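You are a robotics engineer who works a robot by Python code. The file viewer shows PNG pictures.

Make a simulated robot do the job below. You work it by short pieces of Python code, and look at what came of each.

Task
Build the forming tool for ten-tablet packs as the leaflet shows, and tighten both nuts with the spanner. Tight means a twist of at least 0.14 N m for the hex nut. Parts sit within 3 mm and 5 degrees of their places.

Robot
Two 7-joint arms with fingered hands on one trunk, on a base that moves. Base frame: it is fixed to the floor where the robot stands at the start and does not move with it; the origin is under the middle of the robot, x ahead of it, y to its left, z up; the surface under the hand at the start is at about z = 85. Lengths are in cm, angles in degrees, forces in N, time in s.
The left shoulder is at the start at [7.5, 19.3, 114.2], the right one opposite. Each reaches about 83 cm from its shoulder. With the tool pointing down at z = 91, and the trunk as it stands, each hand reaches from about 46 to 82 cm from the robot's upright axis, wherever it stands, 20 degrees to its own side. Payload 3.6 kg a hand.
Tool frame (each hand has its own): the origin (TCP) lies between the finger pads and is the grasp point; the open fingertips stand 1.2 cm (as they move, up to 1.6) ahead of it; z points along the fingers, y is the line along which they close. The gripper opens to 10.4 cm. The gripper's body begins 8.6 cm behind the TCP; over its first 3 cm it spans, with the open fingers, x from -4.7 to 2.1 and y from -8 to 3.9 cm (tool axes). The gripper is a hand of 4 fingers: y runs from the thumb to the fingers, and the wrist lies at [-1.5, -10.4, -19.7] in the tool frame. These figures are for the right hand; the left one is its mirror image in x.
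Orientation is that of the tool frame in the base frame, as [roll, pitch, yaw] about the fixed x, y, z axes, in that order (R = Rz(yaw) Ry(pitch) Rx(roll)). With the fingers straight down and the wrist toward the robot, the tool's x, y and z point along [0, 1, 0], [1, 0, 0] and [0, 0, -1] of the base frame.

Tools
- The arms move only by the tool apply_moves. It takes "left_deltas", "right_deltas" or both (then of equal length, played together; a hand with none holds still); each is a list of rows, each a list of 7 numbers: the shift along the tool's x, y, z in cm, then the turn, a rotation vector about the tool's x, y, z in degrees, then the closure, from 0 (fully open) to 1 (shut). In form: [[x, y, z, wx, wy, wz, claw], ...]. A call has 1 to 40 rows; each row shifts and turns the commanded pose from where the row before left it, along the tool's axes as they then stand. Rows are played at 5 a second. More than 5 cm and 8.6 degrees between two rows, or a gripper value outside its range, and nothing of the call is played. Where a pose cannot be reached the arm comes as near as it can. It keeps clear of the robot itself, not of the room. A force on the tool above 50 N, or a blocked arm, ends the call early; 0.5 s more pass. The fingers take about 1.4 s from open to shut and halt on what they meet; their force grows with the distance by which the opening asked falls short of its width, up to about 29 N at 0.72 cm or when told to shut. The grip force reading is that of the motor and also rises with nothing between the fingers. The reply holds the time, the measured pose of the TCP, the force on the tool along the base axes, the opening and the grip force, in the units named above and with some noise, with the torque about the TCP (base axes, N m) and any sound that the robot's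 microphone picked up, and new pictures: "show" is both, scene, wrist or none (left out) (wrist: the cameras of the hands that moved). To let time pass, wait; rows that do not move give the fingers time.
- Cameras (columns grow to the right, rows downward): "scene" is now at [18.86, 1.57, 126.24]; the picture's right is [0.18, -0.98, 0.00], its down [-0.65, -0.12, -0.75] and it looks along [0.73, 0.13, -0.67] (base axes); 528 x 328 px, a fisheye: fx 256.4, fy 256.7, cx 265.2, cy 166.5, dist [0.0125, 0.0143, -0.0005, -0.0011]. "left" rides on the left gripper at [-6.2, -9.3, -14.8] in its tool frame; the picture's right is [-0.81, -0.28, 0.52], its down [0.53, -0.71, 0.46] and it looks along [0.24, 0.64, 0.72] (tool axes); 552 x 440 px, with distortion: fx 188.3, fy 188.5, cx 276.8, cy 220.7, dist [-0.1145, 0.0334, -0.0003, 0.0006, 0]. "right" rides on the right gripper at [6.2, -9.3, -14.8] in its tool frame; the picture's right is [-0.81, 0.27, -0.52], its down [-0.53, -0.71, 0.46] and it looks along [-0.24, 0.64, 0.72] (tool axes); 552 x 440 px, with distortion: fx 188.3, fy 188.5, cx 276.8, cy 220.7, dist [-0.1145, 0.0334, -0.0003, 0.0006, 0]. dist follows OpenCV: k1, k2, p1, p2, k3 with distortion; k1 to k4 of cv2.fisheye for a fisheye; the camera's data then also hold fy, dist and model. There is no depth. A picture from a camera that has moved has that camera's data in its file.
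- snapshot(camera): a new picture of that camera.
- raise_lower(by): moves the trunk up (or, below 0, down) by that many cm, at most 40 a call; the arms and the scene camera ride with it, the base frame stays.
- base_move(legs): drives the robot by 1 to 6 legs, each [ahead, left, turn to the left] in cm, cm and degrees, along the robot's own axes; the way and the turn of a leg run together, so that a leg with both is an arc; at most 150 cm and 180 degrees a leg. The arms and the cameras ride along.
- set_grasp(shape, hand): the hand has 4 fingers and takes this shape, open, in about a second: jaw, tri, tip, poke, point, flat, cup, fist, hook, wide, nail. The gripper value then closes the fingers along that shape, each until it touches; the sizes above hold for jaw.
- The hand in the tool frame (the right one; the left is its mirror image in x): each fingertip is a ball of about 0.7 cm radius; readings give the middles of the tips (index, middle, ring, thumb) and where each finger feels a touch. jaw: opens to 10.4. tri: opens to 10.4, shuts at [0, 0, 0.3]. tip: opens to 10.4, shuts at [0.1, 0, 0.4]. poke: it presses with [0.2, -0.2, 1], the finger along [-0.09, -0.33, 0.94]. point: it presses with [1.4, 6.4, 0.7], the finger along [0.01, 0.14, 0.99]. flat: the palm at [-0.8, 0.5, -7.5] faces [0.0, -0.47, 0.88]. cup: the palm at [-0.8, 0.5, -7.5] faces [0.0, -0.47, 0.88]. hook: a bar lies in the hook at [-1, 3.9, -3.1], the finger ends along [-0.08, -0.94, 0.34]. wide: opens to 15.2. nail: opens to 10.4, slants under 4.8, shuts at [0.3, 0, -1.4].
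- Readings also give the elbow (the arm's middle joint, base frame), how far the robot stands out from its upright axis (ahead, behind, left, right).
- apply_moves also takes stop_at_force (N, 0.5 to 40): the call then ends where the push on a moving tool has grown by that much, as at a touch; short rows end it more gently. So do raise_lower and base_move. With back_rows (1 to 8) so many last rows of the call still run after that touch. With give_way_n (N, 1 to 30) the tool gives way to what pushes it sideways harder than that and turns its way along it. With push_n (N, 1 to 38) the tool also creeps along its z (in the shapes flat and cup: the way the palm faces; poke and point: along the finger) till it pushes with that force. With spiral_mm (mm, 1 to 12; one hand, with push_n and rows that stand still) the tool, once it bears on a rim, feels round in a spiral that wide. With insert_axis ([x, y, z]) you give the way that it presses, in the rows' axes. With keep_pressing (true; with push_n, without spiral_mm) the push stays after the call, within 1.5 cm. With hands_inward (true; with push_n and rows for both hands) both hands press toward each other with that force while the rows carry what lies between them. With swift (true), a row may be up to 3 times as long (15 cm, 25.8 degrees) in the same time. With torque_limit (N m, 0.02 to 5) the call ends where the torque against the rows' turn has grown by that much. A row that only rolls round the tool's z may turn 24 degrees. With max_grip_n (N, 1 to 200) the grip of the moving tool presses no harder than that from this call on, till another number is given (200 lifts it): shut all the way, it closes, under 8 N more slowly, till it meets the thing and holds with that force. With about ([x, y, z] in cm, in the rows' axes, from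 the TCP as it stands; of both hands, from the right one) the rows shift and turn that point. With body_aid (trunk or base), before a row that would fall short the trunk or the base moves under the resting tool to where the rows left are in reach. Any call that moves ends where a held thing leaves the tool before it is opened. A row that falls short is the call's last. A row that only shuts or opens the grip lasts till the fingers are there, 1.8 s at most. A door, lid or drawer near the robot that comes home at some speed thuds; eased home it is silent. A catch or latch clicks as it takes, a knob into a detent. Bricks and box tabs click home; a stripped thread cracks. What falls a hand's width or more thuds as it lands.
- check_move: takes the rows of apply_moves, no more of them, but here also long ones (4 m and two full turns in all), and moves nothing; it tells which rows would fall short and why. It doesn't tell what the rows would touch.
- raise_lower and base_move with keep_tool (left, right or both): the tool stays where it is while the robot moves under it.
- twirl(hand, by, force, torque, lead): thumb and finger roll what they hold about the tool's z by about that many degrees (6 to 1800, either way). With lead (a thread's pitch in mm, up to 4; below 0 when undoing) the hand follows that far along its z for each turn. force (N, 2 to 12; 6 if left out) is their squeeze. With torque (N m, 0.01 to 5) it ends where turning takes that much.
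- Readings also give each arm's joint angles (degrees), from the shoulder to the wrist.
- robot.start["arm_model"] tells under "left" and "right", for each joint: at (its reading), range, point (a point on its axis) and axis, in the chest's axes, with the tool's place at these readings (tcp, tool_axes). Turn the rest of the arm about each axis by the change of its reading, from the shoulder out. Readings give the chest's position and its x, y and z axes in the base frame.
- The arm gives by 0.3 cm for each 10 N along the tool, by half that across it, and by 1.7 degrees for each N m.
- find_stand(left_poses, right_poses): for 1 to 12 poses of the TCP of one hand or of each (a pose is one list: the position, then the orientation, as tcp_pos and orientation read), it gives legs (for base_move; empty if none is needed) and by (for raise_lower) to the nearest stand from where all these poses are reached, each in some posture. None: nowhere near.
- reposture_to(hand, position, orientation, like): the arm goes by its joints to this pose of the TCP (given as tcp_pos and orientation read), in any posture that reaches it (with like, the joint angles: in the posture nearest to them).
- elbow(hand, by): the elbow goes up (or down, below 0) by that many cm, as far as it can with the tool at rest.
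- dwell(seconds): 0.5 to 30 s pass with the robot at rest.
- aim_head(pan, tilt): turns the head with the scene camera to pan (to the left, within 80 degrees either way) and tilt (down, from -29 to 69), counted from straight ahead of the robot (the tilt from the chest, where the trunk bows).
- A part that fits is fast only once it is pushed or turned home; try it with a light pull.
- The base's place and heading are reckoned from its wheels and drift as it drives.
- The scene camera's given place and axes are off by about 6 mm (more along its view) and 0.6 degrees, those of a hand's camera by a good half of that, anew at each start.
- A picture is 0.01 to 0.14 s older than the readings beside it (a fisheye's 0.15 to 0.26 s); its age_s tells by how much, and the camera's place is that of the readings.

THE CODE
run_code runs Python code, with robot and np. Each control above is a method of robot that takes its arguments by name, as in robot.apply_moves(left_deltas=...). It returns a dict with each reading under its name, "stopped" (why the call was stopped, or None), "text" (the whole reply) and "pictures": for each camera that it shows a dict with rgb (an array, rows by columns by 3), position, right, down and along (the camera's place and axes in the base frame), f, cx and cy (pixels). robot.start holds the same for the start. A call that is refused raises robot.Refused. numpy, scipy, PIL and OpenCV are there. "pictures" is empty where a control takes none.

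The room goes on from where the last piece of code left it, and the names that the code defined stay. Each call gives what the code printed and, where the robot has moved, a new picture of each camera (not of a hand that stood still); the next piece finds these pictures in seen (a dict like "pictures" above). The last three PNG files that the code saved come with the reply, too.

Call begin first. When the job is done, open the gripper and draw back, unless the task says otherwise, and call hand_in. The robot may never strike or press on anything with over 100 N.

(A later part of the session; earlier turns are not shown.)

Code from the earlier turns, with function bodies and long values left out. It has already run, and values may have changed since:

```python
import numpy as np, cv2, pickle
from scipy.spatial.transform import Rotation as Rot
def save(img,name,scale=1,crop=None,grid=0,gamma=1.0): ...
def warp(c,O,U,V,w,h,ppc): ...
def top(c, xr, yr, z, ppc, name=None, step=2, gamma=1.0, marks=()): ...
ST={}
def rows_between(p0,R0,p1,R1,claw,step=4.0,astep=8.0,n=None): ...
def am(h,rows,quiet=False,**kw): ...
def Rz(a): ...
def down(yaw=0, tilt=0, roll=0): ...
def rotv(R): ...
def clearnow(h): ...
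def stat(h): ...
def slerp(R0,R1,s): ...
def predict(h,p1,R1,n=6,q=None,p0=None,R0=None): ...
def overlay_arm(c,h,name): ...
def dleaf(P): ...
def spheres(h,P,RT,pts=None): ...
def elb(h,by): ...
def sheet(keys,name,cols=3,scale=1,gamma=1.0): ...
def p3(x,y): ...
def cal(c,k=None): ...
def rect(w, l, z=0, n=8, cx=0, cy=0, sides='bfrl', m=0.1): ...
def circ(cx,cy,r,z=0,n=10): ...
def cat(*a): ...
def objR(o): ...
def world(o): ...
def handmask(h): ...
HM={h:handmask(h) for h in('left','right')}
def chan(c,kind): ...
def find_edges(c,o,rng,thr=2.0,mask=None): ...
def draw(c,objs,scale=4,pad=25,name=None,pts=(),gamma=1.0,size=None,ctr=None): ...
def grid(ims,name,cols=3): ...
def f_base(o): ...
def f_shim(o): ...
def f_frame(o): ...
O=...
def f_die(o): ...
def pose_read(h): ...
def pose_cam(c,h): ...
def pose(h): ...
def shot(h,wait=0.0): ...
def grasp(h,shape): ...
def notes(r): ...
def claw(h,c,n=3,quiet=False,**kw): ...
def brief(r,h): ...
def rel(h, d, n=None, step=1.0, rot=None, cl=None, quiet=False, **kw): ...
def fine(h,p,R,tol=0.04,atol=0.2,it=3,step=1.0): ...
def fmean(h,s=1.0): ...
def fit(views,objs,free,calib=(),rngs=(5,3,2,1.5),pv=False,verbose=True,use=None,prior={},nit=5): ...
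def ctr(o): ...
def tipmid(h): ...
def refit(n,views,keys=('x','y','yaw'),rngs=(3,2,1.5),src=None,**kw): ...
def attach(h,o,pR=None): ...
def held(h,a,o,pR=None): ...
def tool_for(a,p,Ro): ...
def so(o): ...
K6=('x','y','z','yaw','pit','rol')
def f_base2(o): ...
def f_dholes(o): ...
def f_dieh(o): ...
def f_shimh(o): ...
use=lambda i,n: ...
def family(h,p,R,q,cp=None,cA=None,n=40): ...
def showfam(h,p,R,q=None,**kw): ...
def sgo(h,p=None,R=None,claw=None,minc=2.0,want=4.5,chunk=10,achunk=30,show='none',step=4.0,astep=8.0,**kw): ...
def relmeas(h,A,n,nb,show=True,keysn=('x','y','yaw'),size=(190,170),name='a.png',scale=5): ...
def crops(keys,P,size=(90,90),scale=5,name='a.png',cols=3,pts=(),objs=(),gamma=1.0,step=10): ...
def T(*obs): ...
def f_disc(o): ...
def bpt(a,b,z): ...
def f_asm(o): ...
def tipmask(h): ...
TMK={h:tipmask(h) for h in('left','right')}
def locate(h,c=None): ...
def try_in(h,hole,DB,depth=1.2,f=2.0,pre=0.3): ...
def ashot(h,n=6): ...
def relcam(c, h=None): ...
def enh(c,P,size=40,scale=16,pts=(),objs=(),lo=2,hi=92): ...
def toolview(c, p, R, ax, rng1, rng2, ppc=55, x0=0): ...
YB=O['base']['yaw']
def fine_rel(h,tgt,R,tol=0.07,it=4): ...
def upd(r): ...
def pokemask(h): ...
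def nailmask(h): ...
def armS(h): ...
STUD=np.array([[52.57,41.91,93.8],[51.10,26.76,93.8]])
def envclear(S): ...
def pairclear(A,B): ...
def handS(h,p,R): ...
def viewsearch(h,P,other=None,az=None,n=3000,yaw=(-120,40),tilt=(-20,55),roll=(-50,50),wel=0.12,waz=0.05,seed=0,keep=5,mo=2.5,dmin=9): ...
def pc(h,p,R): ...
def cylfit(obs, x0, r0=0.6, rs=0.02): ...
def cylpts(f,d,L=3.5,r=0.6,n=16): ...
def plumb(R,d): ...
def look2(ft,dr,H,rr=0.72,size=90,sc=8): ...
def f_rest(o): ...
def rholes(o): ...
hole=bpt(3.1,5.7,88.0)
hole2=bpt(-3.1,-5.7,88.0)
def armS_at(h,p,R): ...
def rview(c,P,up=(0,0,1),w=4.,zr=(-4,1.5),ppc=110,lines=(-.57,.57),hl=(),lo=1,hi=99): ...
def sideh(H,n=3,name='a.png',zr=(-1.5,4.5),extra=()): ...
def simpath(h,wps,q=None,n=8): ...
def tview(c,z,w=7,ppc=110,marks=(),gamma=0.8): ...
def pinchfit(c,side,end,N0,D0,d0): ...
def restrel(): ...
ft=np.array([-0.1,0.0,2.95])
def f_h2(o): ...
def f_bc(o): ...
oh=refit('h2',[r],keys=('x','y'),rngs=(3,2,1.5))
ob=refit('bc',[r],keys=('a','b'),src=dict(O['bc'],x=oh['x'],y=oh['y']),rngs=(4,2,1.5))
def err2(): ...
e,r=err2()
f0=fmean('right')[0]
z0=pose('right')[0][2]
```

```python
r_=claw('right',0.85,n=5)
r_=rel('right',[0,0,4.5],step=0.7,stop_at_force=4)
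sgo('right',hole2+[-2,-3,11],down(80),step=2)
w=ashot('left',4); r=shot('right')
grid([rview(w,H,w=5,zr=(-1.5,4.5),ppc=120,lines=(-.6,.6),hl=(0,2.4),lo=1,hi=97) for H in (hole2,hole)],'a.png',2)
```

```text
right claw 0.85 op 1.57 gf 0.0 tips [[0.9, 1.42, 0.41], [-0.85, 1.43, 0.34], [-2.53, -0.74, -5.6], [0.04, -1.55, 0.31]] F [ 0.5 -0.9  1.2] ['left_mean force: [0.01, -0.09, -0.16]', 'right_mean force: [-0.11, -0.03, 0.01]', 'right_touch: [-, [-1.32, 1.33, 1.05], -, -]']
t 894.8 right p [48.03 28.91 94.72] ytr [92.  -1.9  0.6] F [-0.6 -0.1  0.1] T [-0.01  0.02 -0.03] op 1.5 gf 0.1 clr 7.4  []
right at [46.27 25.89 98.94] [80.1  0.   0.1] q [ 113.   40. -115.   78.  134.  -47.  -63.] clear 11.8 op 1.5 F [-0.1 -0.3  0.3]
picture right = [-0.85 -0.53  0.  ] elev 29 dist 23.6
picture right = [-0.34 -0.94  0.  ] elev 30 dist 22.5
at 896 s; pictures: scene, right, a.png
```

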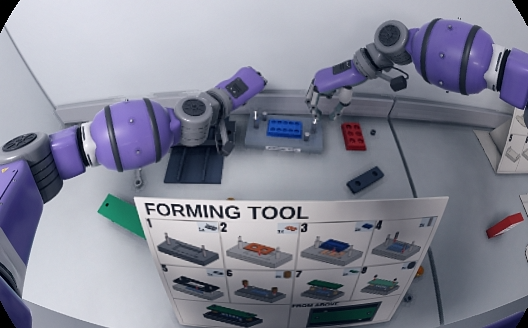

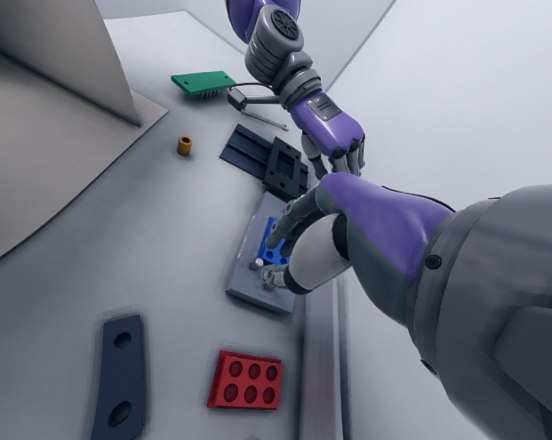

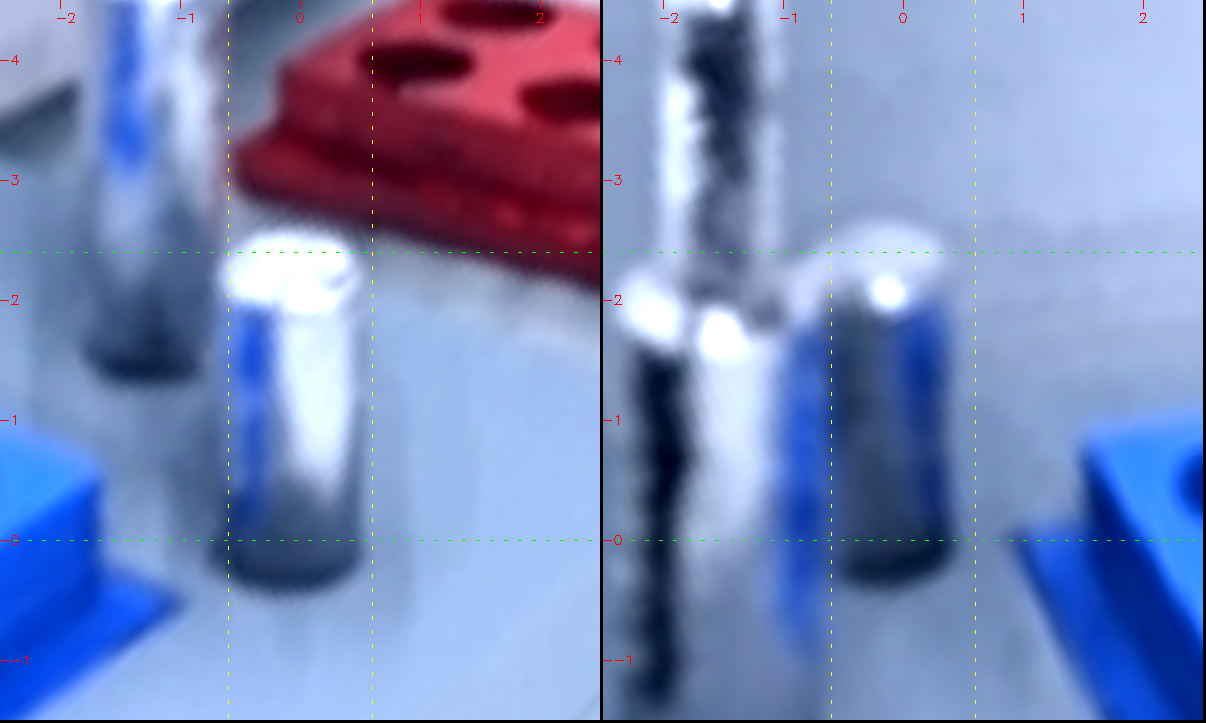

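```python
sgo('right',[44,12,101],down(50))
sgo('left',[52,50,102],down(-35,18,20))
sgo('left',[50,59,99],down(0))
grasp('left','tri')
la=shot('left',.5)
sgo('left',[51,57,92.5],down(0)); lb=shot('left',.5)
O['frame']=refit('frame',[la,lb],keys=('x','y','z','yaw'))
grid([top(cal(c),(42,60),(45,69),87.5,36,step=2,gamma=.5) for c in (la,lb)],'a.png',2)
simpath('left',[([51,57,99],down(0)),([51.8,34.3,99],down(-5.3)),([51.8,34.3,89.3],down(-5.3))]); print(ST['left_fingertips'])
```

```text
right at [ 44.09  12.04 101.11] [50.1 -0.1  0.2] q [ 122.   64. -121.   93.  117.  -40.  -34.] clear 13.4 op 1.5 F [ 0.2  0.4 -0.3]
left at [ 52.    49.79 102.07] [-35.1  18.1  20.3] q [ 106.   43. -107.  105.   23.  -44.   58.] clear 10.1 op 1.98 F [ 0.5 -0.8 -0.2]
left at [49.97 59.16 99.09] [0.1 0.2 0.3] q [ 109.   48. -106.   97.   55.  -54.   64.] clear 14.3 op 1.98 F [ 0.1 -0.6  0.2]
left at [51.02 56.79 92.3 ] [-0.   0.  -0.2] q [ 102.   41. -108.   90.   48.  -48.   69.] clear 11.6 op 9.67 F [-0.4 -0.1 -0.2]
n 89 med|res| 0.16 frame x=50.90(0.02) y=56.96(0.01) z=87.48(0.04) yaw=0.14(0.08)
   [51 57 99] [ 0. -0.  0.] q [ 109.   44. -106.   94.   56.  -54.   65.] clr 11.8 err 0.01 min|q6| 49 el [ 20.  78. 126.]
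   [51.8 34.3 99. ] [-5. -0.  0.] q [ 106.   11. -103.   77.   56.  -62.   74.] clr 8.5 err 0.00 min|q6| 56 el [ 27.  61. 125.]
   [51.8 34.3 89.3] [-5. -0.  0.] q [  96.    7. -107.   68.   47.  -54.   77.] clr 4.0 err 0.02 min|q6| 54 el [ 27.  59. 120.]
[[-0.81, 5.93, 0.33], [0.9, 5.89, 0.38], [2.5, -0.7, -5.47], [-0.06, -6.07, 0.06]]
at 906 s; pictures: scene, right, left, a.png
```

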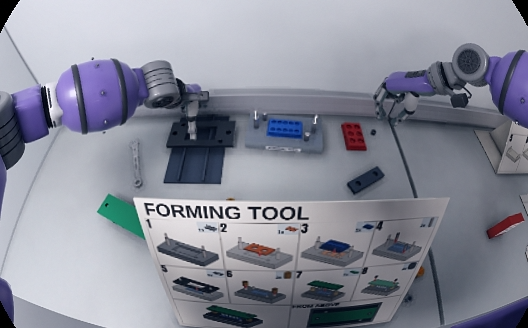

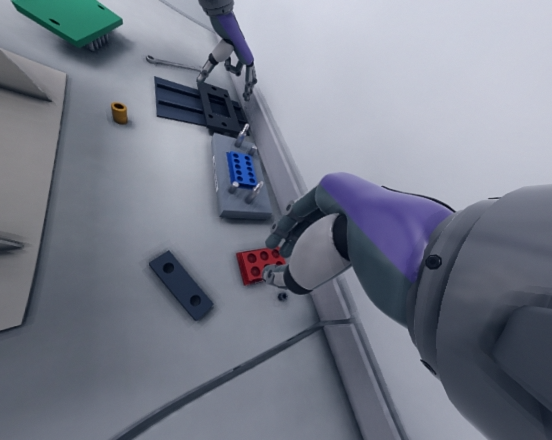

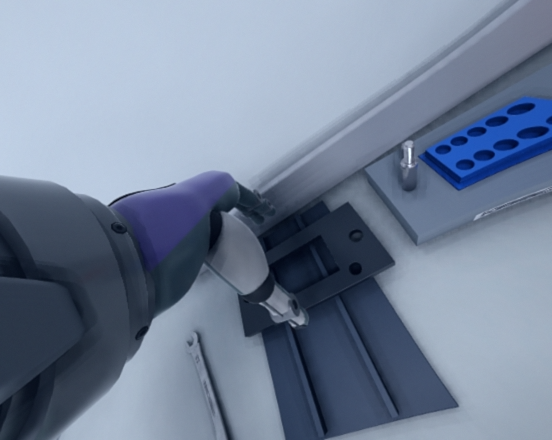

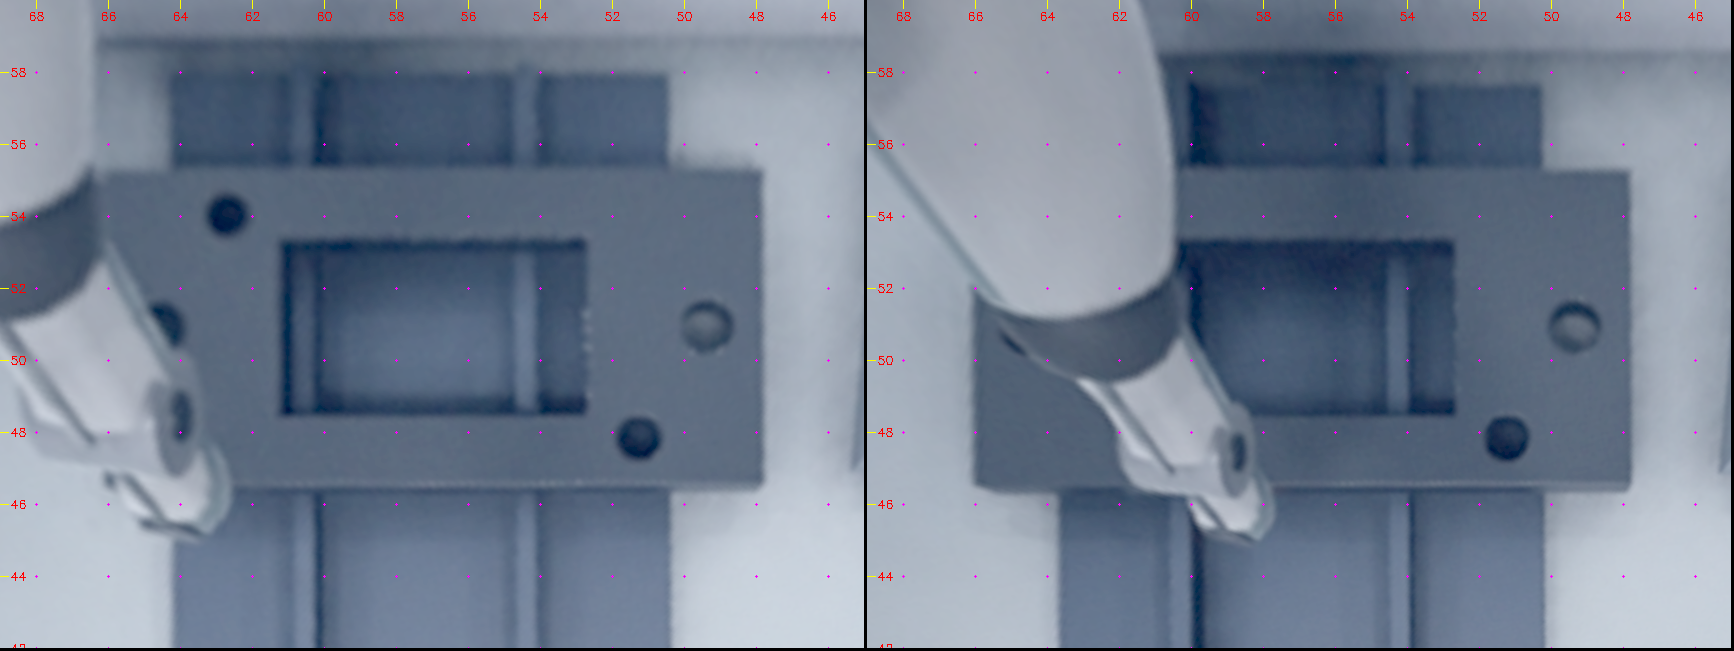

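```python
o=O['frame']; RG=down(o['yaw']); PG=np.array([o['x'],o['y'],87.22])+[0.05,0,0]
sgo('left',PG+[0,0,2],RG,step=1.5)
fine('left',PG+[0,0,2],RG,tol=0.08)
rel('left',[0,0,-2],step=0.4,stop_at_force=4)
fine('left',PG,RG,tol=0.08)
f0=fmean('left')[0]
claw('left',1.0,n=8,max_grip_n=16)
lc=shot('left',.5)
r_=rel('left',[0,0,1.5],step=0.3)
print('weight',fmean('left')[0]-f0,fmean('left')[1],ST['left_fingertips'])
ld=ashot('left',3); o2=refit('frame',[ld],keys=K6,src=dict(o,z=o['z']+1.5),prior={('frame','z'):(o['z']+1.5,0.1)})
draw(ld,[o2],scale=5,name='a.png',size=(240,180),gamma=.6);
```

```text
left at [50.95 57.1  89.58] [-0.1  0.1  0.3] q [  98.   40. -108.   87.   45.  -46.   71.] clear 10.8 op 9.67 F [-0.2  0.   1.3]
left fine [50.94 56.96 89.29] [-0.  -0.1  0.2] err [-0.01  0.    0.07] clr 10.6
t 915.4 left p [50.88 56.96 87.17] ytr [ 0.  -0.   0.2] F [-0.4 -0.   0.4] T [0.03 0.02 0.02] op 9.67 gf 0.0 clr 10.1  []
left fine [50.96 57.16 87.26] [ 0.4 -0.1  0.3] err [0.01 0.21 0.04] clr 10.1
left claw 1.0 op 8.42 gf 15.7 tips [[-0.89, 4.98, 0.41], [0.89, 4.97, 0.41], [2.5, -0.62, -6.37], [0.04, -4.69, 0.22]] F [-0.7 -0.7 -0.4] ['left_mean force: [-0.38, 0.13, 0.01]', 'left_touch: [[-0.91, 4.54, 0.24], [0.91, 4.5, 0.45], -, [-0.01, -4.29, 0.18]]', 'right_mean force: [0.13, 0.04, 0.05]']
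t 925.1 left p [50.87 56.86 88.75] ytr [ 0.3 -0.1  0.2] F [ 1.1  0.6 -3.4] T [0.02 0.02 0.01] op 8.43 gf 16.2 clr 10.4  ['left_touch: [[-0.84, 4.6, 0.17], [0.94, 4.7, 0.41], -, [0.01, -4.18, 0.2]]']
weight [-0.16 -0.48 -2.8 ] [ 0.01  0.01 -0.01] [[-0.93, 5.02, 0.36], [0.89, 4.99, 0.48], [2.48, -0.45, -6.65], [0.04, -4.69, 0.22]]
n 35 med|res| 0.16 frame x=50.94(0.02) y=56.72(0.01) z=89.04(0.04) yaw=-0.03(0.15) pit=-0.00(0.48) rol=-0.14(0.23)
at 927 s; pictures: scene, left, a.png
```

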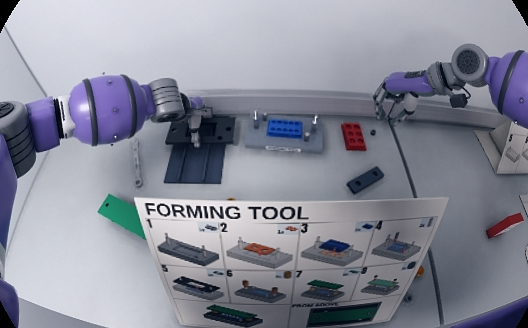

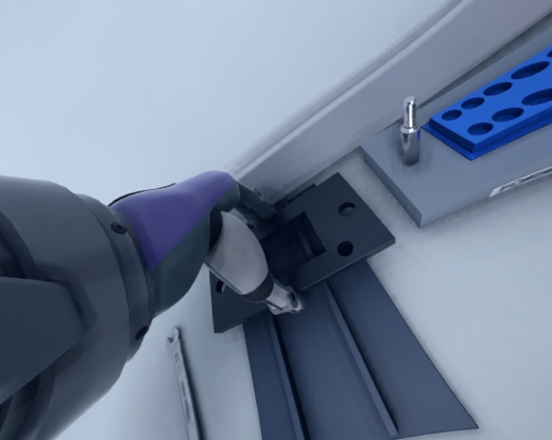

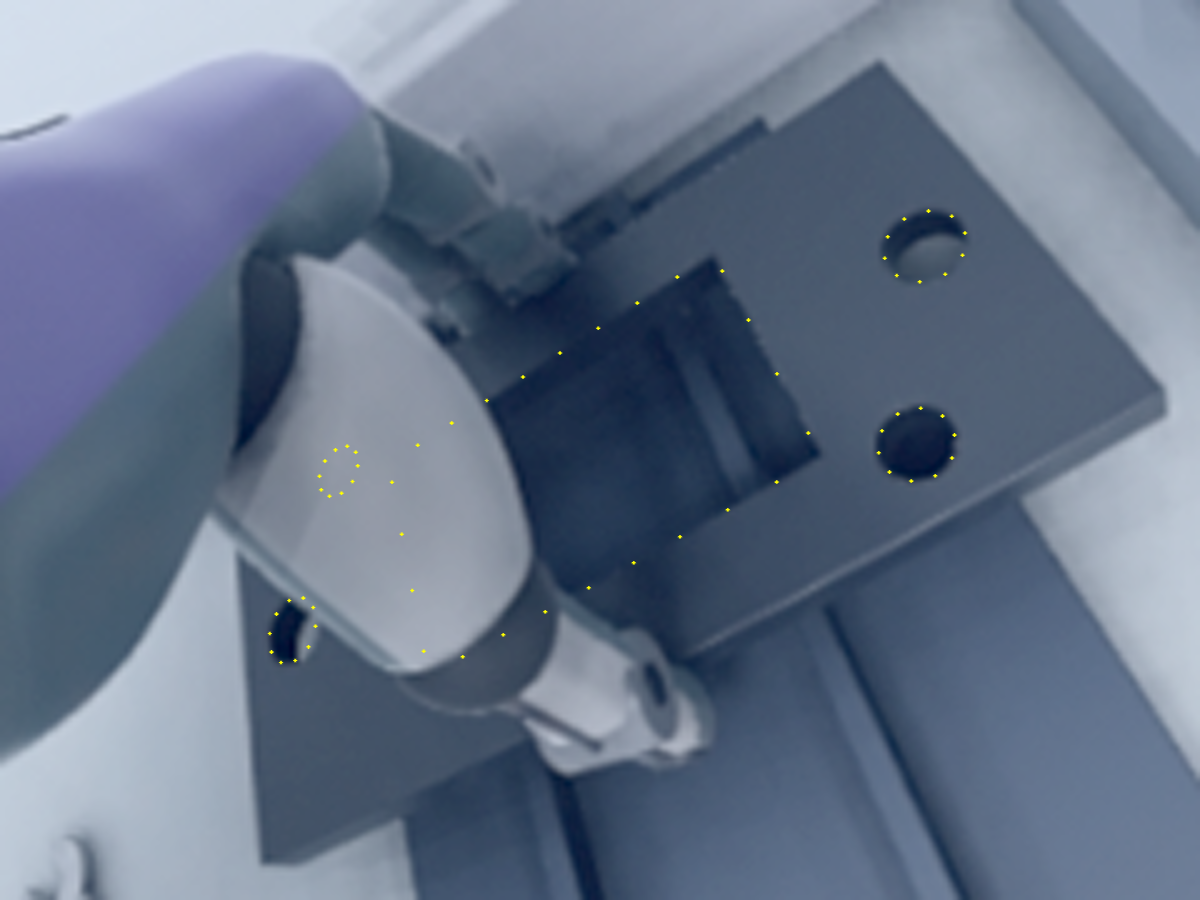

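```python
def f_frame2(o): return cat((circ(o['dx'],o['dy'],o['dr']),1),(circ(-o['dx'],-o['dy'],o['dr']),1),(circ(0,o['sy'],o['sr']),1),(circ(0,-o['sy'],o['sr']),1),(rect(o['ww'],o['wl']),1),(rect(o['W'],o['L'],sides='brl',n=14,m=0.05),1))
O['frame']=refit('frame',[la,lb],keys=('W','L'),src=dict(O['frame'],fn=f_frame2,W=8.8,L=18.2))
ld['mask']=HM['left']
o2=refit('frame',[ld],keys=K6,src=dict(o2,fn=f_frame2,W=O['frame']['W'],L=O['frame']['L']))
AF=attach('left',o2,ld['tcp']); print(AF['t'])
sgo('left',[50.9,56.9,96.5],None,step=1.5)
pF,RF=tool_for(AF,bpt(0,0,96.3),Rz(YB))
sgo('left',pF,RF,step=2,astep=3,stop_at_force=5)
S=np.vstack([armS_at('left',pF-[0,0,z],RF) for z in (0,7)]+[np.r_[bpt(0,-6,93),5.5]])
vs=viewsearch('right',[51,28,91.5],other=S,n=20000,keep=6,wel=0.2,yaw=(-20,110),roll=(-55,20),mo=3)
le=ashot('left',3); oF=refit('frame',[le],keys=K6,src=held('left',AF,o2))
draw(le,[oF,O['asm']],scale=5,name='a.png',size=(260,200),gamma=.6);
```

```text
n 109 med|res| 0.15 frame W=8.81(0.05) L=18.39(0.02)
n 47 med|res| 0.22 frame x=50.96(0.02) y=56.74(0.01) z=88.98(0.02) yaw=0.15(0.12) pit=-0.19(0.30) rol=0.12(0.17)
[-0.16  0.08 -0.25]
left at [50.95 57.13 96.63] [ 0.4 -0.1  0.4] q [ 106.   43. -106.   93.   52.  -53.   67.] clear 12.9 op 8.48 F [-0.3  0.1 -3.3]
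left at [51.62 34.29 96.17] [-5.3 -0.6 -0.1] q [ 102.   10. -103.   75.   52.  -61.   74.] clear 7.0 op 8.41 F [ 0.7 -0.5 -2.7]
ik [ 102.   10. -103.   75.   52.  -60.   74.] 0.0 7.0
ik [  95.    8. -106.   68.   47.  -54.   76.] 0.01 3.7
sc 15.6 p [58.3 18.1 95.9] o [ 25.  54. -24.] L 12.4 el 16 az 27 clr 4.2 pair 3.6 [  96.   38. -130.   83.  137.   64.  -47.]
sc 16.9 p [56.4 16.5 95.5] o [ 30.  53. -29.] L 14.9 el 10 az 30 clr 4.3 pair 5.1 [  99.   40. -137.   86.  135.   68.  -45.]
sc 17.2 p [58.6 21.8 98.7] o [ 78.  54. -50.] L 15.4 el 9 az 52 clr 5.7 pair 4.0 [ 73.  44. -87.  65.  56.  42. -10.]
sc 17.5 p [56.9 17.9 95.6] o [ 56.  50. -43.] L 16.7 el 4 az 42 clr 6.0 pair 4.3 [  94.   43. -130.   79.  110.   57.  -39.]
sc 18.1 p [58.5 18.7 95.7] o [ 23.  51. -14.] L 13.7 el 22 az 31 clr 5.4 pair 3.6 [ 101.   38. -136.   83.  134.   57.  -35.]
sc 18.3 p [57.9 20.3 96.7] o [ 75.  48. -48.] L 17.1 el 6 az 52 clr 6.7 pair 3.9 [ 75.  46. -91.  68.  58.  38. -13.]
n 36 med|res| 0.09 frame x=51.68(0.02) y=34.19(0.01) z=96.46(0.03) yaw=-5.84(0.14) pit=1.80(0.31) rol=-1.51(0.19)
at 939 s; pictures: scene, left, a.png
```

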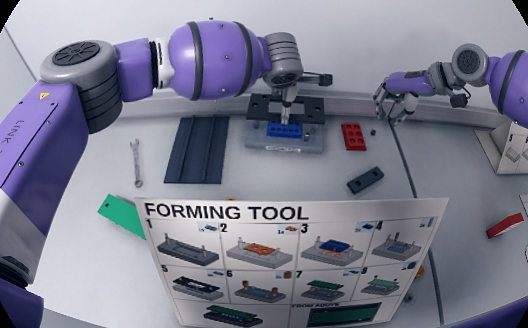

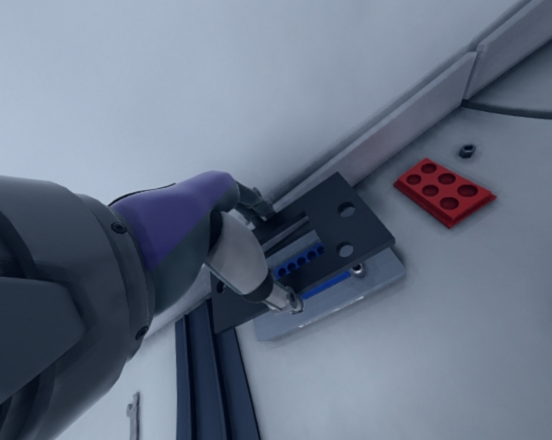

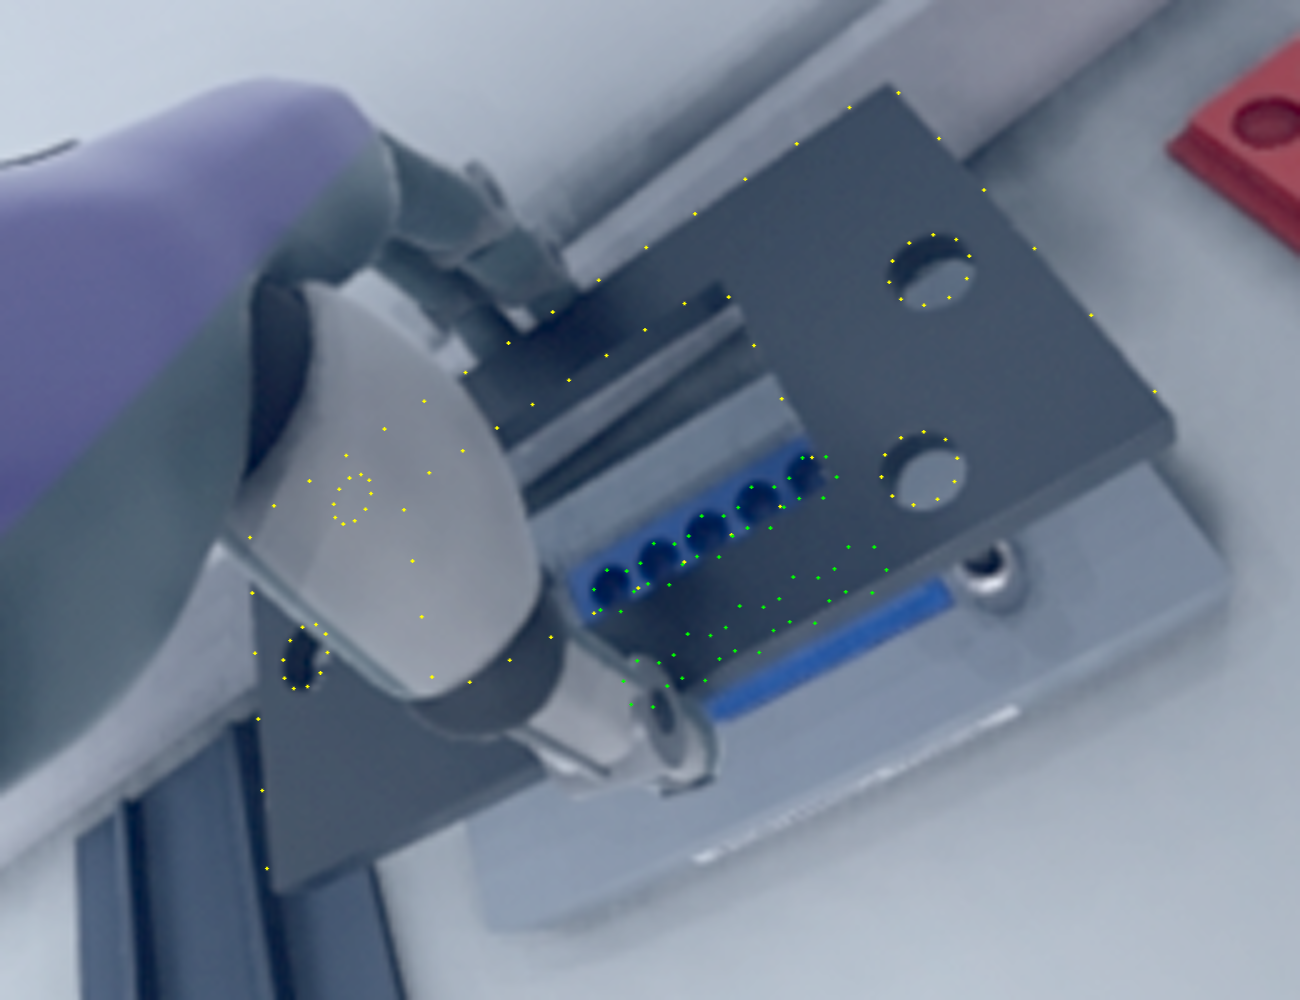

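```python
vs=viewsearch('right',[51,29,91.5],other=S,n=25000,keep=10,wel=0.25,yaw=(0,100),tilt=(-5,32),roll=(-55,0),mo=3,seed=3)
for p_,o_ in vs[:5]: simpath('right',[(p_+[-3,-2,5],down(*(np.array(o_)*[1,.5,.5]))),(p_,down(*o_))])
```

```text
sc 21.9 p [58.1 14.9 92.7] o [ 60.  30. -43.] L 20.2 el 7 az 56 clr 8.1 pair 4.8 [  96.   47. -125.   75.  102.   31.  -44.]
sc 22.4 p [57.2 20.1 99.2] o [ 54.  28. -53.] L 16.1 el 25 az 32 clr 5.7 pair 3.9 [ 111.   40. -137.   95.  -33.  -52.   97.]
sc 22.6 p [58.  17.1 96.6] o [ 61.  21. -53.] L 18.3 el 17 az 49 clr 4.0 pair 3.7 [ 58.  47. -57.  88.  -6. -15.  18.]
sc 22.7 p [57.7 16.5 98. ] o [ 49.  30. -48.] L 17.2 el 22 az 42 clr 5.3 pair 5.5 [  89.   51. -105.   92.  -36.  -37.   83.]
sc 22.8 p [57.4 19.4 96.4] o [ 51.  28. -40.] L 16.8 el 24 az 38 clr 4.2 pair 3.3 [ 71.  49. -76.  90. -20. -23.  56.]
sc 22.9 p [58.1 16.4 96.4] o [ 55.  29. -45.] L 18.3 el 18 az 49 clr 4.0 pair 5.1 [ 53.  46. -49.  86.  -0. -12.  18.]
sc 23.2 p [57.3 17.8 95.8] o [ 78.  30. -53.] L 21.1 el 8 az 58 clr 8.2 pair 3.1 [ 78.  51. -92.  74.  51.  25. -21.]
sc 23.5 p [54.  13.9 92.2] o [ 38.  18. -36.] L 19.3 el 17 az 38 clr 5.3 pair 4.1 [  96.   51. -115.   95.  -13.  -38.   75.]
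sc 23.6 p [57.5 16.7 95.7] o [ 65.  30. -46.] L 20.3 el 13 az 54 clr 8.3 pair 4.4 [  99.   49. -123.   81.  101.   30.  -48.]
sc 24.1 p [58.4 16.7 98. ] o [ 60.  22. -52.] L 18.7 el 22 az 50 clr 4.5 pair 5.2 [ 58.  48. -55.  89.   1. -15.  12.]
   [55.1 12.9 97.7] [ 60.  15. -21.] q [  98.   56. -101.   77.  129.  -21.  -73.] clr 12.4 err 0.00 min|q6| 21 el [ 16.  -5. 123.]
   [58.1 14.9 92.7] [ 60.  30. -43.] q [  51.   44.  -47.   75.  126.   -6. -109.] clr 5.4 err 0.02 min|q6| 4 el [ 12.  -1. 108.]
   [ 54.2  18.1 104.2] [ 54.  14. -26.] q [ 120.   54. -121.   97.   57.  -16.   13.] clr 12.8 err 0.03 min|q6| 15 el [ 17.  -5. 130.]
   [57.2 20.1 99.2] [ 54.  28. -53.] q [ 68.  48. -74.  95. -30. -33.  54.] clr 2.5 err 0.00 min|q6| 19 el [ 15.  -2. 113.]
   [ 55.   15.1 101.6] [ 61.  11. -27.] q [ 114.   54. -117.   87.  107.  -16.  -46.] clr 13.4 err 0.00 min|q6| 16 el [ 17.  -5. 128.]
   [58.  17.1 96.6] [ 61.  21. -53.] q [ 56.  47. -54.  88.  -3. -15.  13.] clr 3.8 err 0.03 min|q6| 7 el [ 13.  -2. 110.]
   [ 54.7  14.5 103. ] [ 49.  15. -24.] q [ 120.   56. -123.   93.   62.  -13.   10.] clr 13.3 err 0.02 min|q6| 12 el [ 16.  -5. 129.]
   [57.7 16.5 98. ] [ 49.  30. -48.] q [ 63.  50. -66.  92. -28. -27.  54.] clr 3.6 err 0.01 min|q6| 16 el [ 14.  -3. 112.]
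   [ 54.4  17.4 101.4] [ 51.  14. -20.] q [ 121.   51. -127.   91.   73.  -10.    5.] clr 12.9 err 0.03 min|q6| 10 el [ 18.  -4. 130.]
   [57.4 19.4 96.4] [ 51.  28. -40.] q [ 64.  48. -66.  90. -13. -21.  43.] clr 3.6 err 0.02 min|q6| 13 el [ 14.  -2. 112.]
at 939 s; pictures: none, as the robot has not moved
```

```python
sgo('right',[48,11,100],down(25,4,-15))
sgo('right',[52,12,97],down(28,12,-30))
sgo('right',[54,13.3,93],down(36,18,-36),step=1.5,stop_at_force=4)
rw=ashot('right',4); le=ashot('left',4)
save(rw,'b.png',1.5)
def frpts(o,t=0.8):
    c=np.array([[a*o['W']/2,b*o['L']/2,z] for a in(-1,1) for b in(-1,1) for z in(0,-t)]); return c@objR(o).T+ctr(o)
o0=held('left',AF,o2)
im1=draw(rw,[],scale=6,pts=frpts(o0),size=(200,200),gamma=.7); im2=draw(rw,[],scale=6,pts=frpts(oF),size=(200,200),gamma=.7); grid([im1[:,:950],im2[:,:950]],'a.png',2); print(so(o0))
```

```text
right at [ 48.14  11.19 100.11] [ 25.    4.1 -15. ] q [ 120.   61. -121.  105.   51.  -39.   38.] clear 11.3 op 1.5 F [-0.3  0.4 -0.3]
right at [52.18 12.01 96.87] [ 27.9  11.7 -30. ] q [ 106.   56. -115.  102.   16.  -44.   56.] clear 7.1 op 1.5 F [0.3 1.1 0.3]
right at [53.96 13.28 92.9 ] [ 36.   18.  -36.3] q [  94.   53. -110.   96.   -9.  -39.   69.] clear 5.2 op 1.5 F [-0.9 -0.3  0.6]
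x=51.73 y=34.13 z=96.41 yaw=-5.48 pit=0.24 rol=-0.22
at 944 s; pictures: scene, right, b.png, a.png
```

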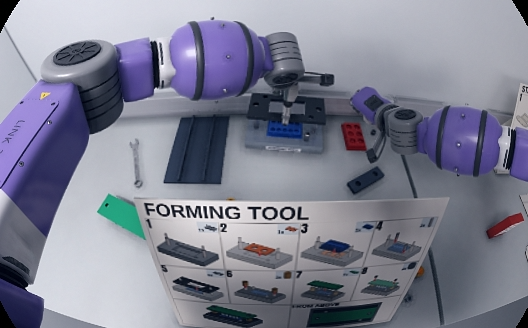

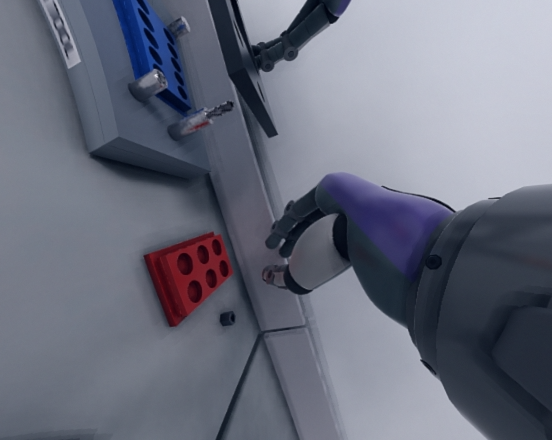

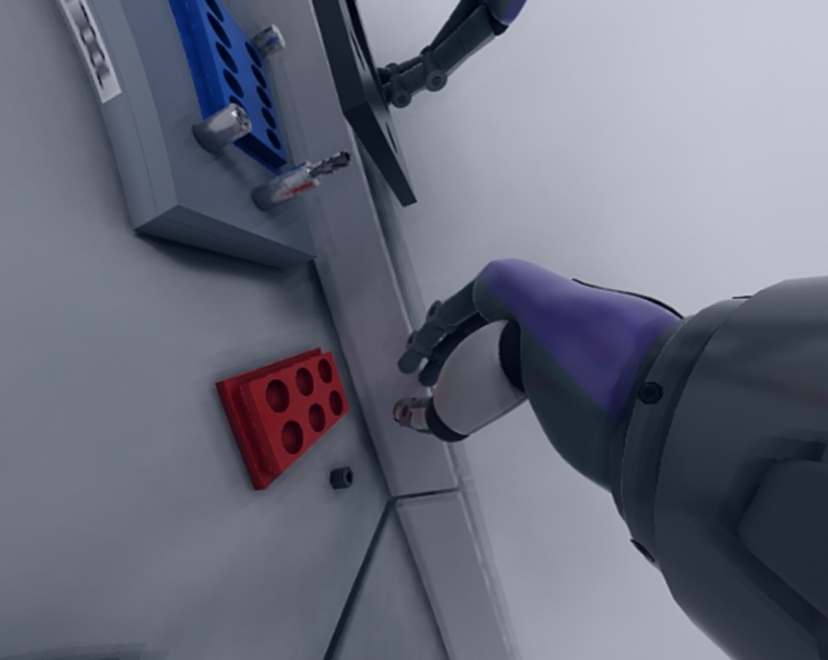

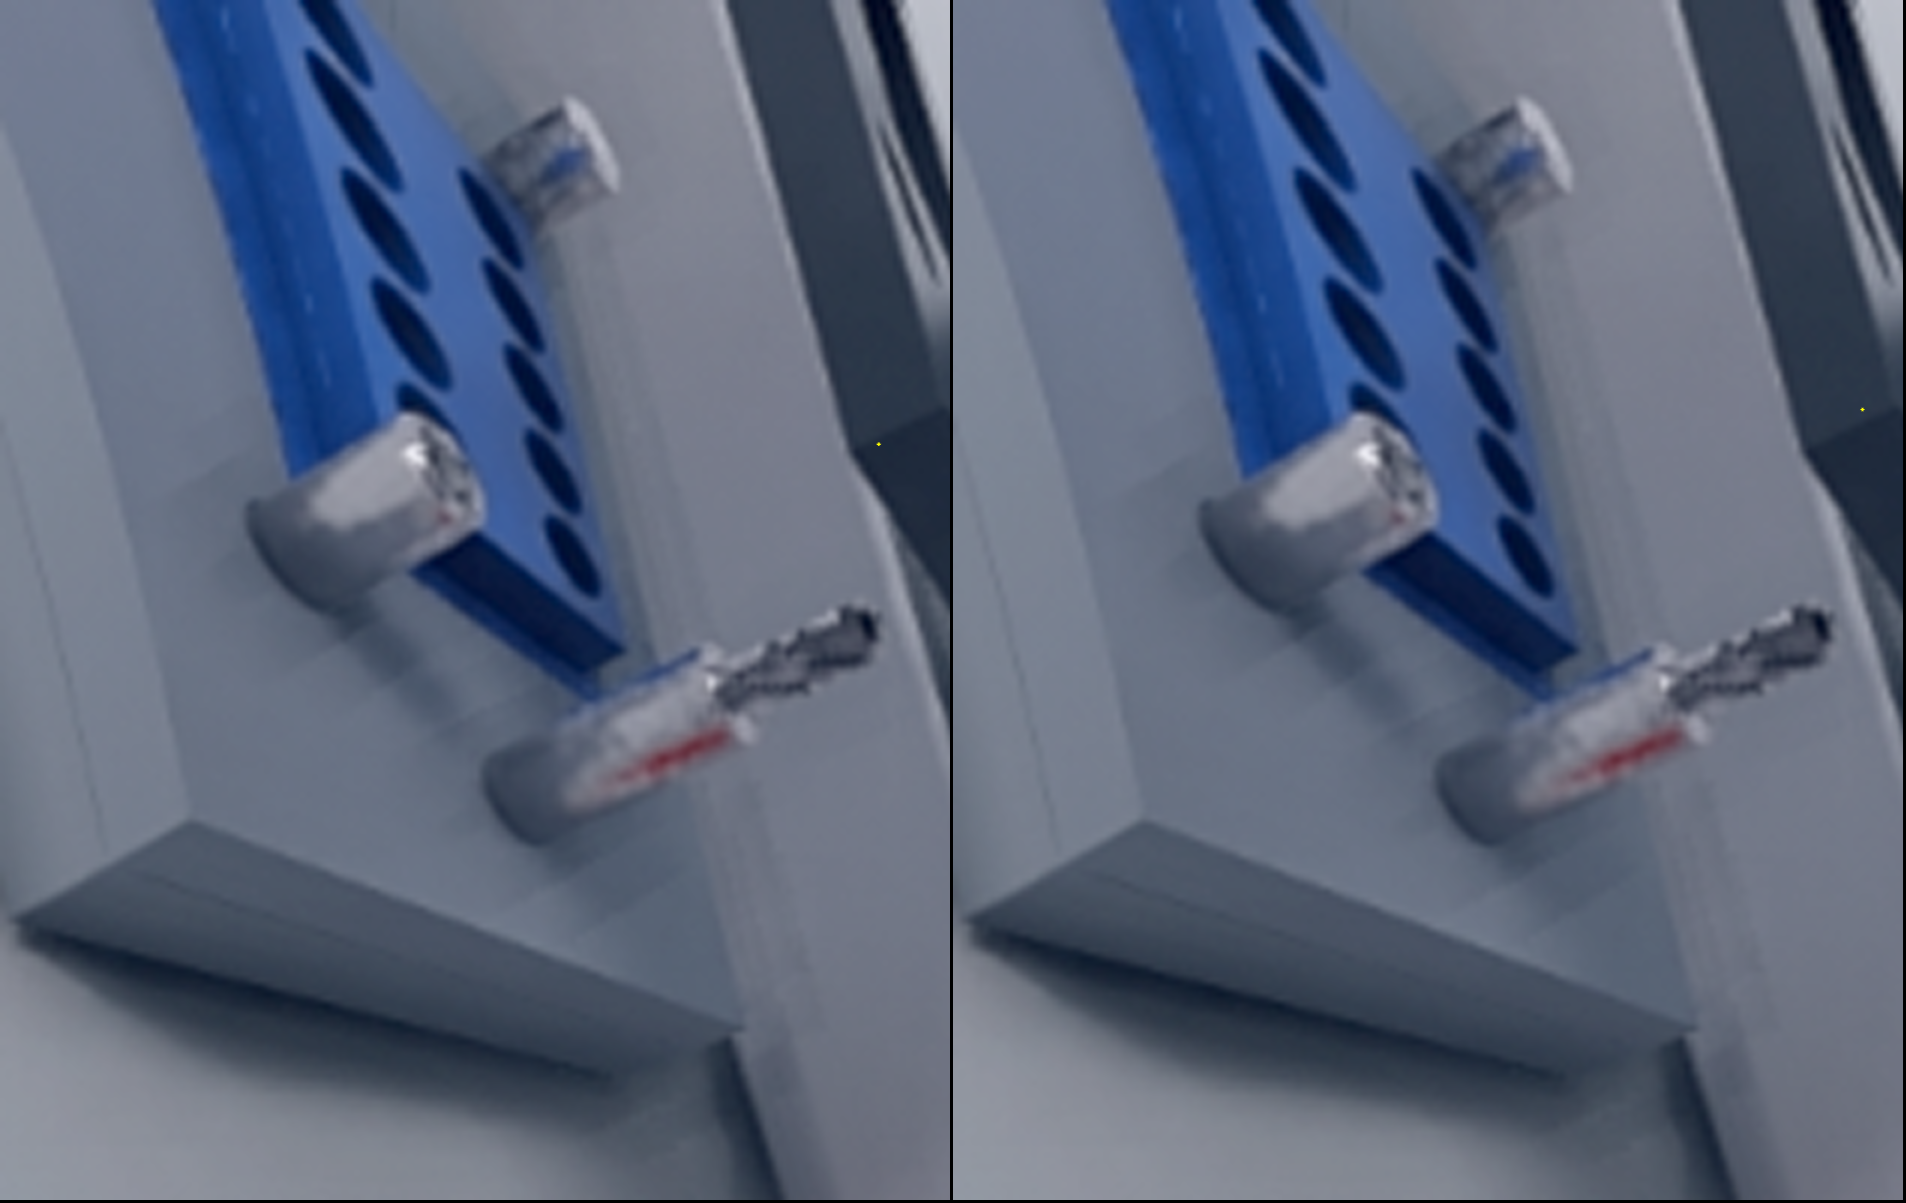

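```python
sgo('right',[52,13,93.5],down(52,16,-36),step=1.5,astep=4,stop_at_force=4)
def face(c,which,off,zr,rng,ppc=70,hl=(),vl=(),gamma=.7):
    RB=Rz(YB)
    if which=='front': O_=bpt(-off,rng[1],zr[1]); U=-RB[:,1]
    else: O_=bpt(rng[0],-off,zr[1]); U=RB[:,0]
    img=warp(cal(c),O_,U,[0,0,-1],rng[1]-rng[0],zr[1]-zr[0],ppc); img=np.ascontiguousarray((255*(img/255.)**gamma).astype(np.uint8))
    for z in hl:
        Y=int((zr[1]-z)*ppc); cv2.putText(img,'%g'%z,(3,Y-3),0,.45,(255,0,0),1)
        for X in range(0,img.shape[1],14): cv2.line(img,(X,Y),(X+2,Y),(0,255,0),1)
    for x in vl:
        X=int(((rng[1]-x) if which=='front' else (x-rng[0]))*ppc); cv2.putText(img,'%g'%x,(X+3,14),0,.45,(255,0,0),1)
        for Y in range(0,img.shape[0],14): cv2.line(img,(X,Y),(X,Y+2),(255,255,0),1)
    return img
rw=ashot('right',4); rw['mask']=TMK['right']; print(cal(rw)['position']); oa=refit('asm',[rw],keys=('x','y','z'))
zt=96.4
grid([face(rw,'front',4.4,(zt-2.5,zt+1.5),(-11,11),ppc=80,hl=(zt,zt-1),vl=(-9.2,9.2)),face(rw,'right',9.2,(zt-2.5,zt+1.5),(-7,7),ppc=80,hl=(zt,zt-1),vl=(-4.4,4.4))],'a.png',1)
```

```text
right at [52.02 12.99 93.76] [ 52.1  16.4 -35.9] q [  95.   60. -110.   96.  -16.  -18.   65.] clear 7.5 op 1.5 F [-0.  -0.5 -0.3]
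[34.33 12.69 99.07]
n 57 med|res| 0.11 asm x=51.86(0.10) y=34.43(0.13) z=88.12(0.06)
at 945 s; pictures: scene, right, a.png
```

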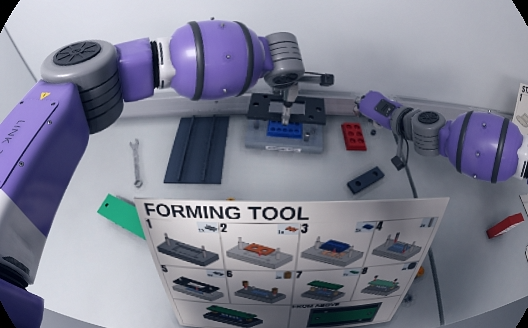

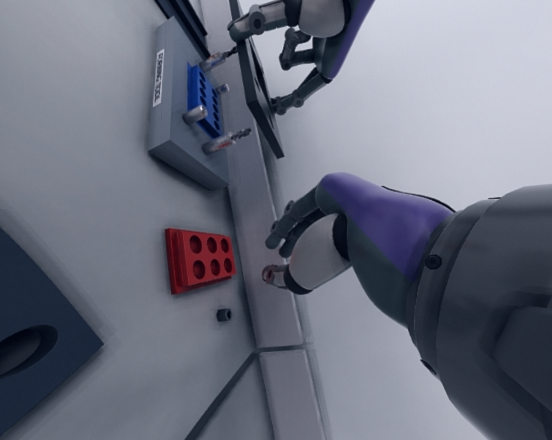

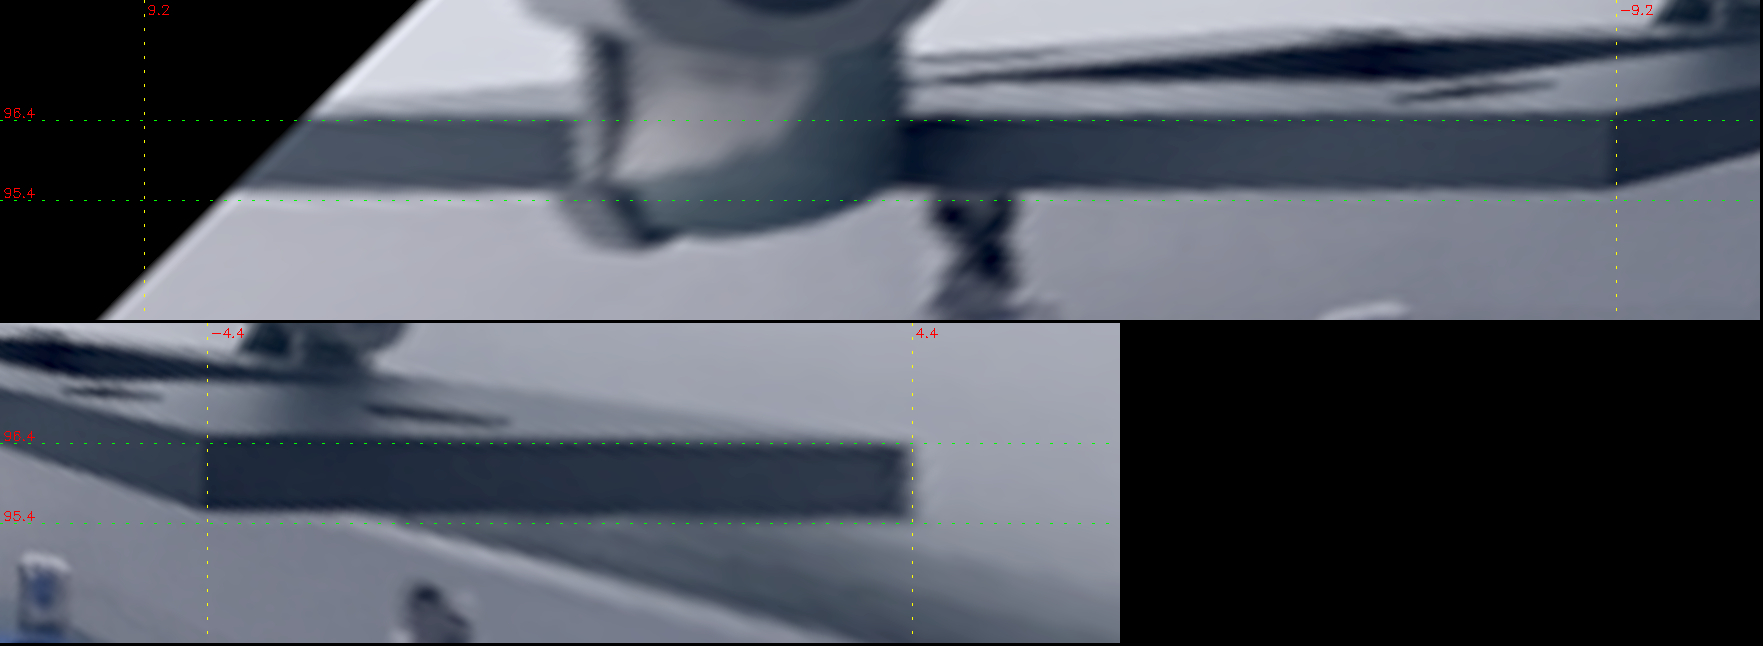

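```python
p,R=pose('left'); R1=Rot.from_rotvec(-0.6*Rz(YB)[:,1],degrees=True).as_matrix()@R
r_=am('left',rows_between(p,R,p+[0.04,0.15,-0.8],R1,1.0,0.4),quiet=True,stop_at_force=3)
r_=rel('left',[0,0,-1.8],step=0.2,stop_at_force=2.5)
upd(robot.dwell(seconds=.5)); le=ashot('left',4); rw=ashot('right',4); oh=held('left',AF,o2,le['tcp']); print(so(oh))
zt=oh['z']
ims=[top(cal(le),(c_[0]-1.5,c_[0]+1.5),(c_[1]-1.5,c_[1]+1.5),zt,200,step=1,gamma=.6) for c_ in STUD]
ims.append(draw(rw,[],scale=5,pts=[bpt(0,-5,92)],size=(130,120),gamma=.7))
grid(ims,'a.png',3)
```

```text
t 948.9 left p [51.7  34.59 93.39] ytr [-5.2 -0.1 -0. ] F [ 0.2 -0.  -3.2] T [ 0.01 -0.02  0.02] op 8.5 gf 16.1 clr 6.1  ['left_touch: [[-0.89, 4.49, 0.19], [0.88, 4.5, 0.39], -, [-0.1, -4.34, 0.05]]']
x=51.75 y=34.41 z=93.64 yaw=-5.43 pit=-0.26 rol=-0.15
at 949 s; pictures: scene, left, a.png
```

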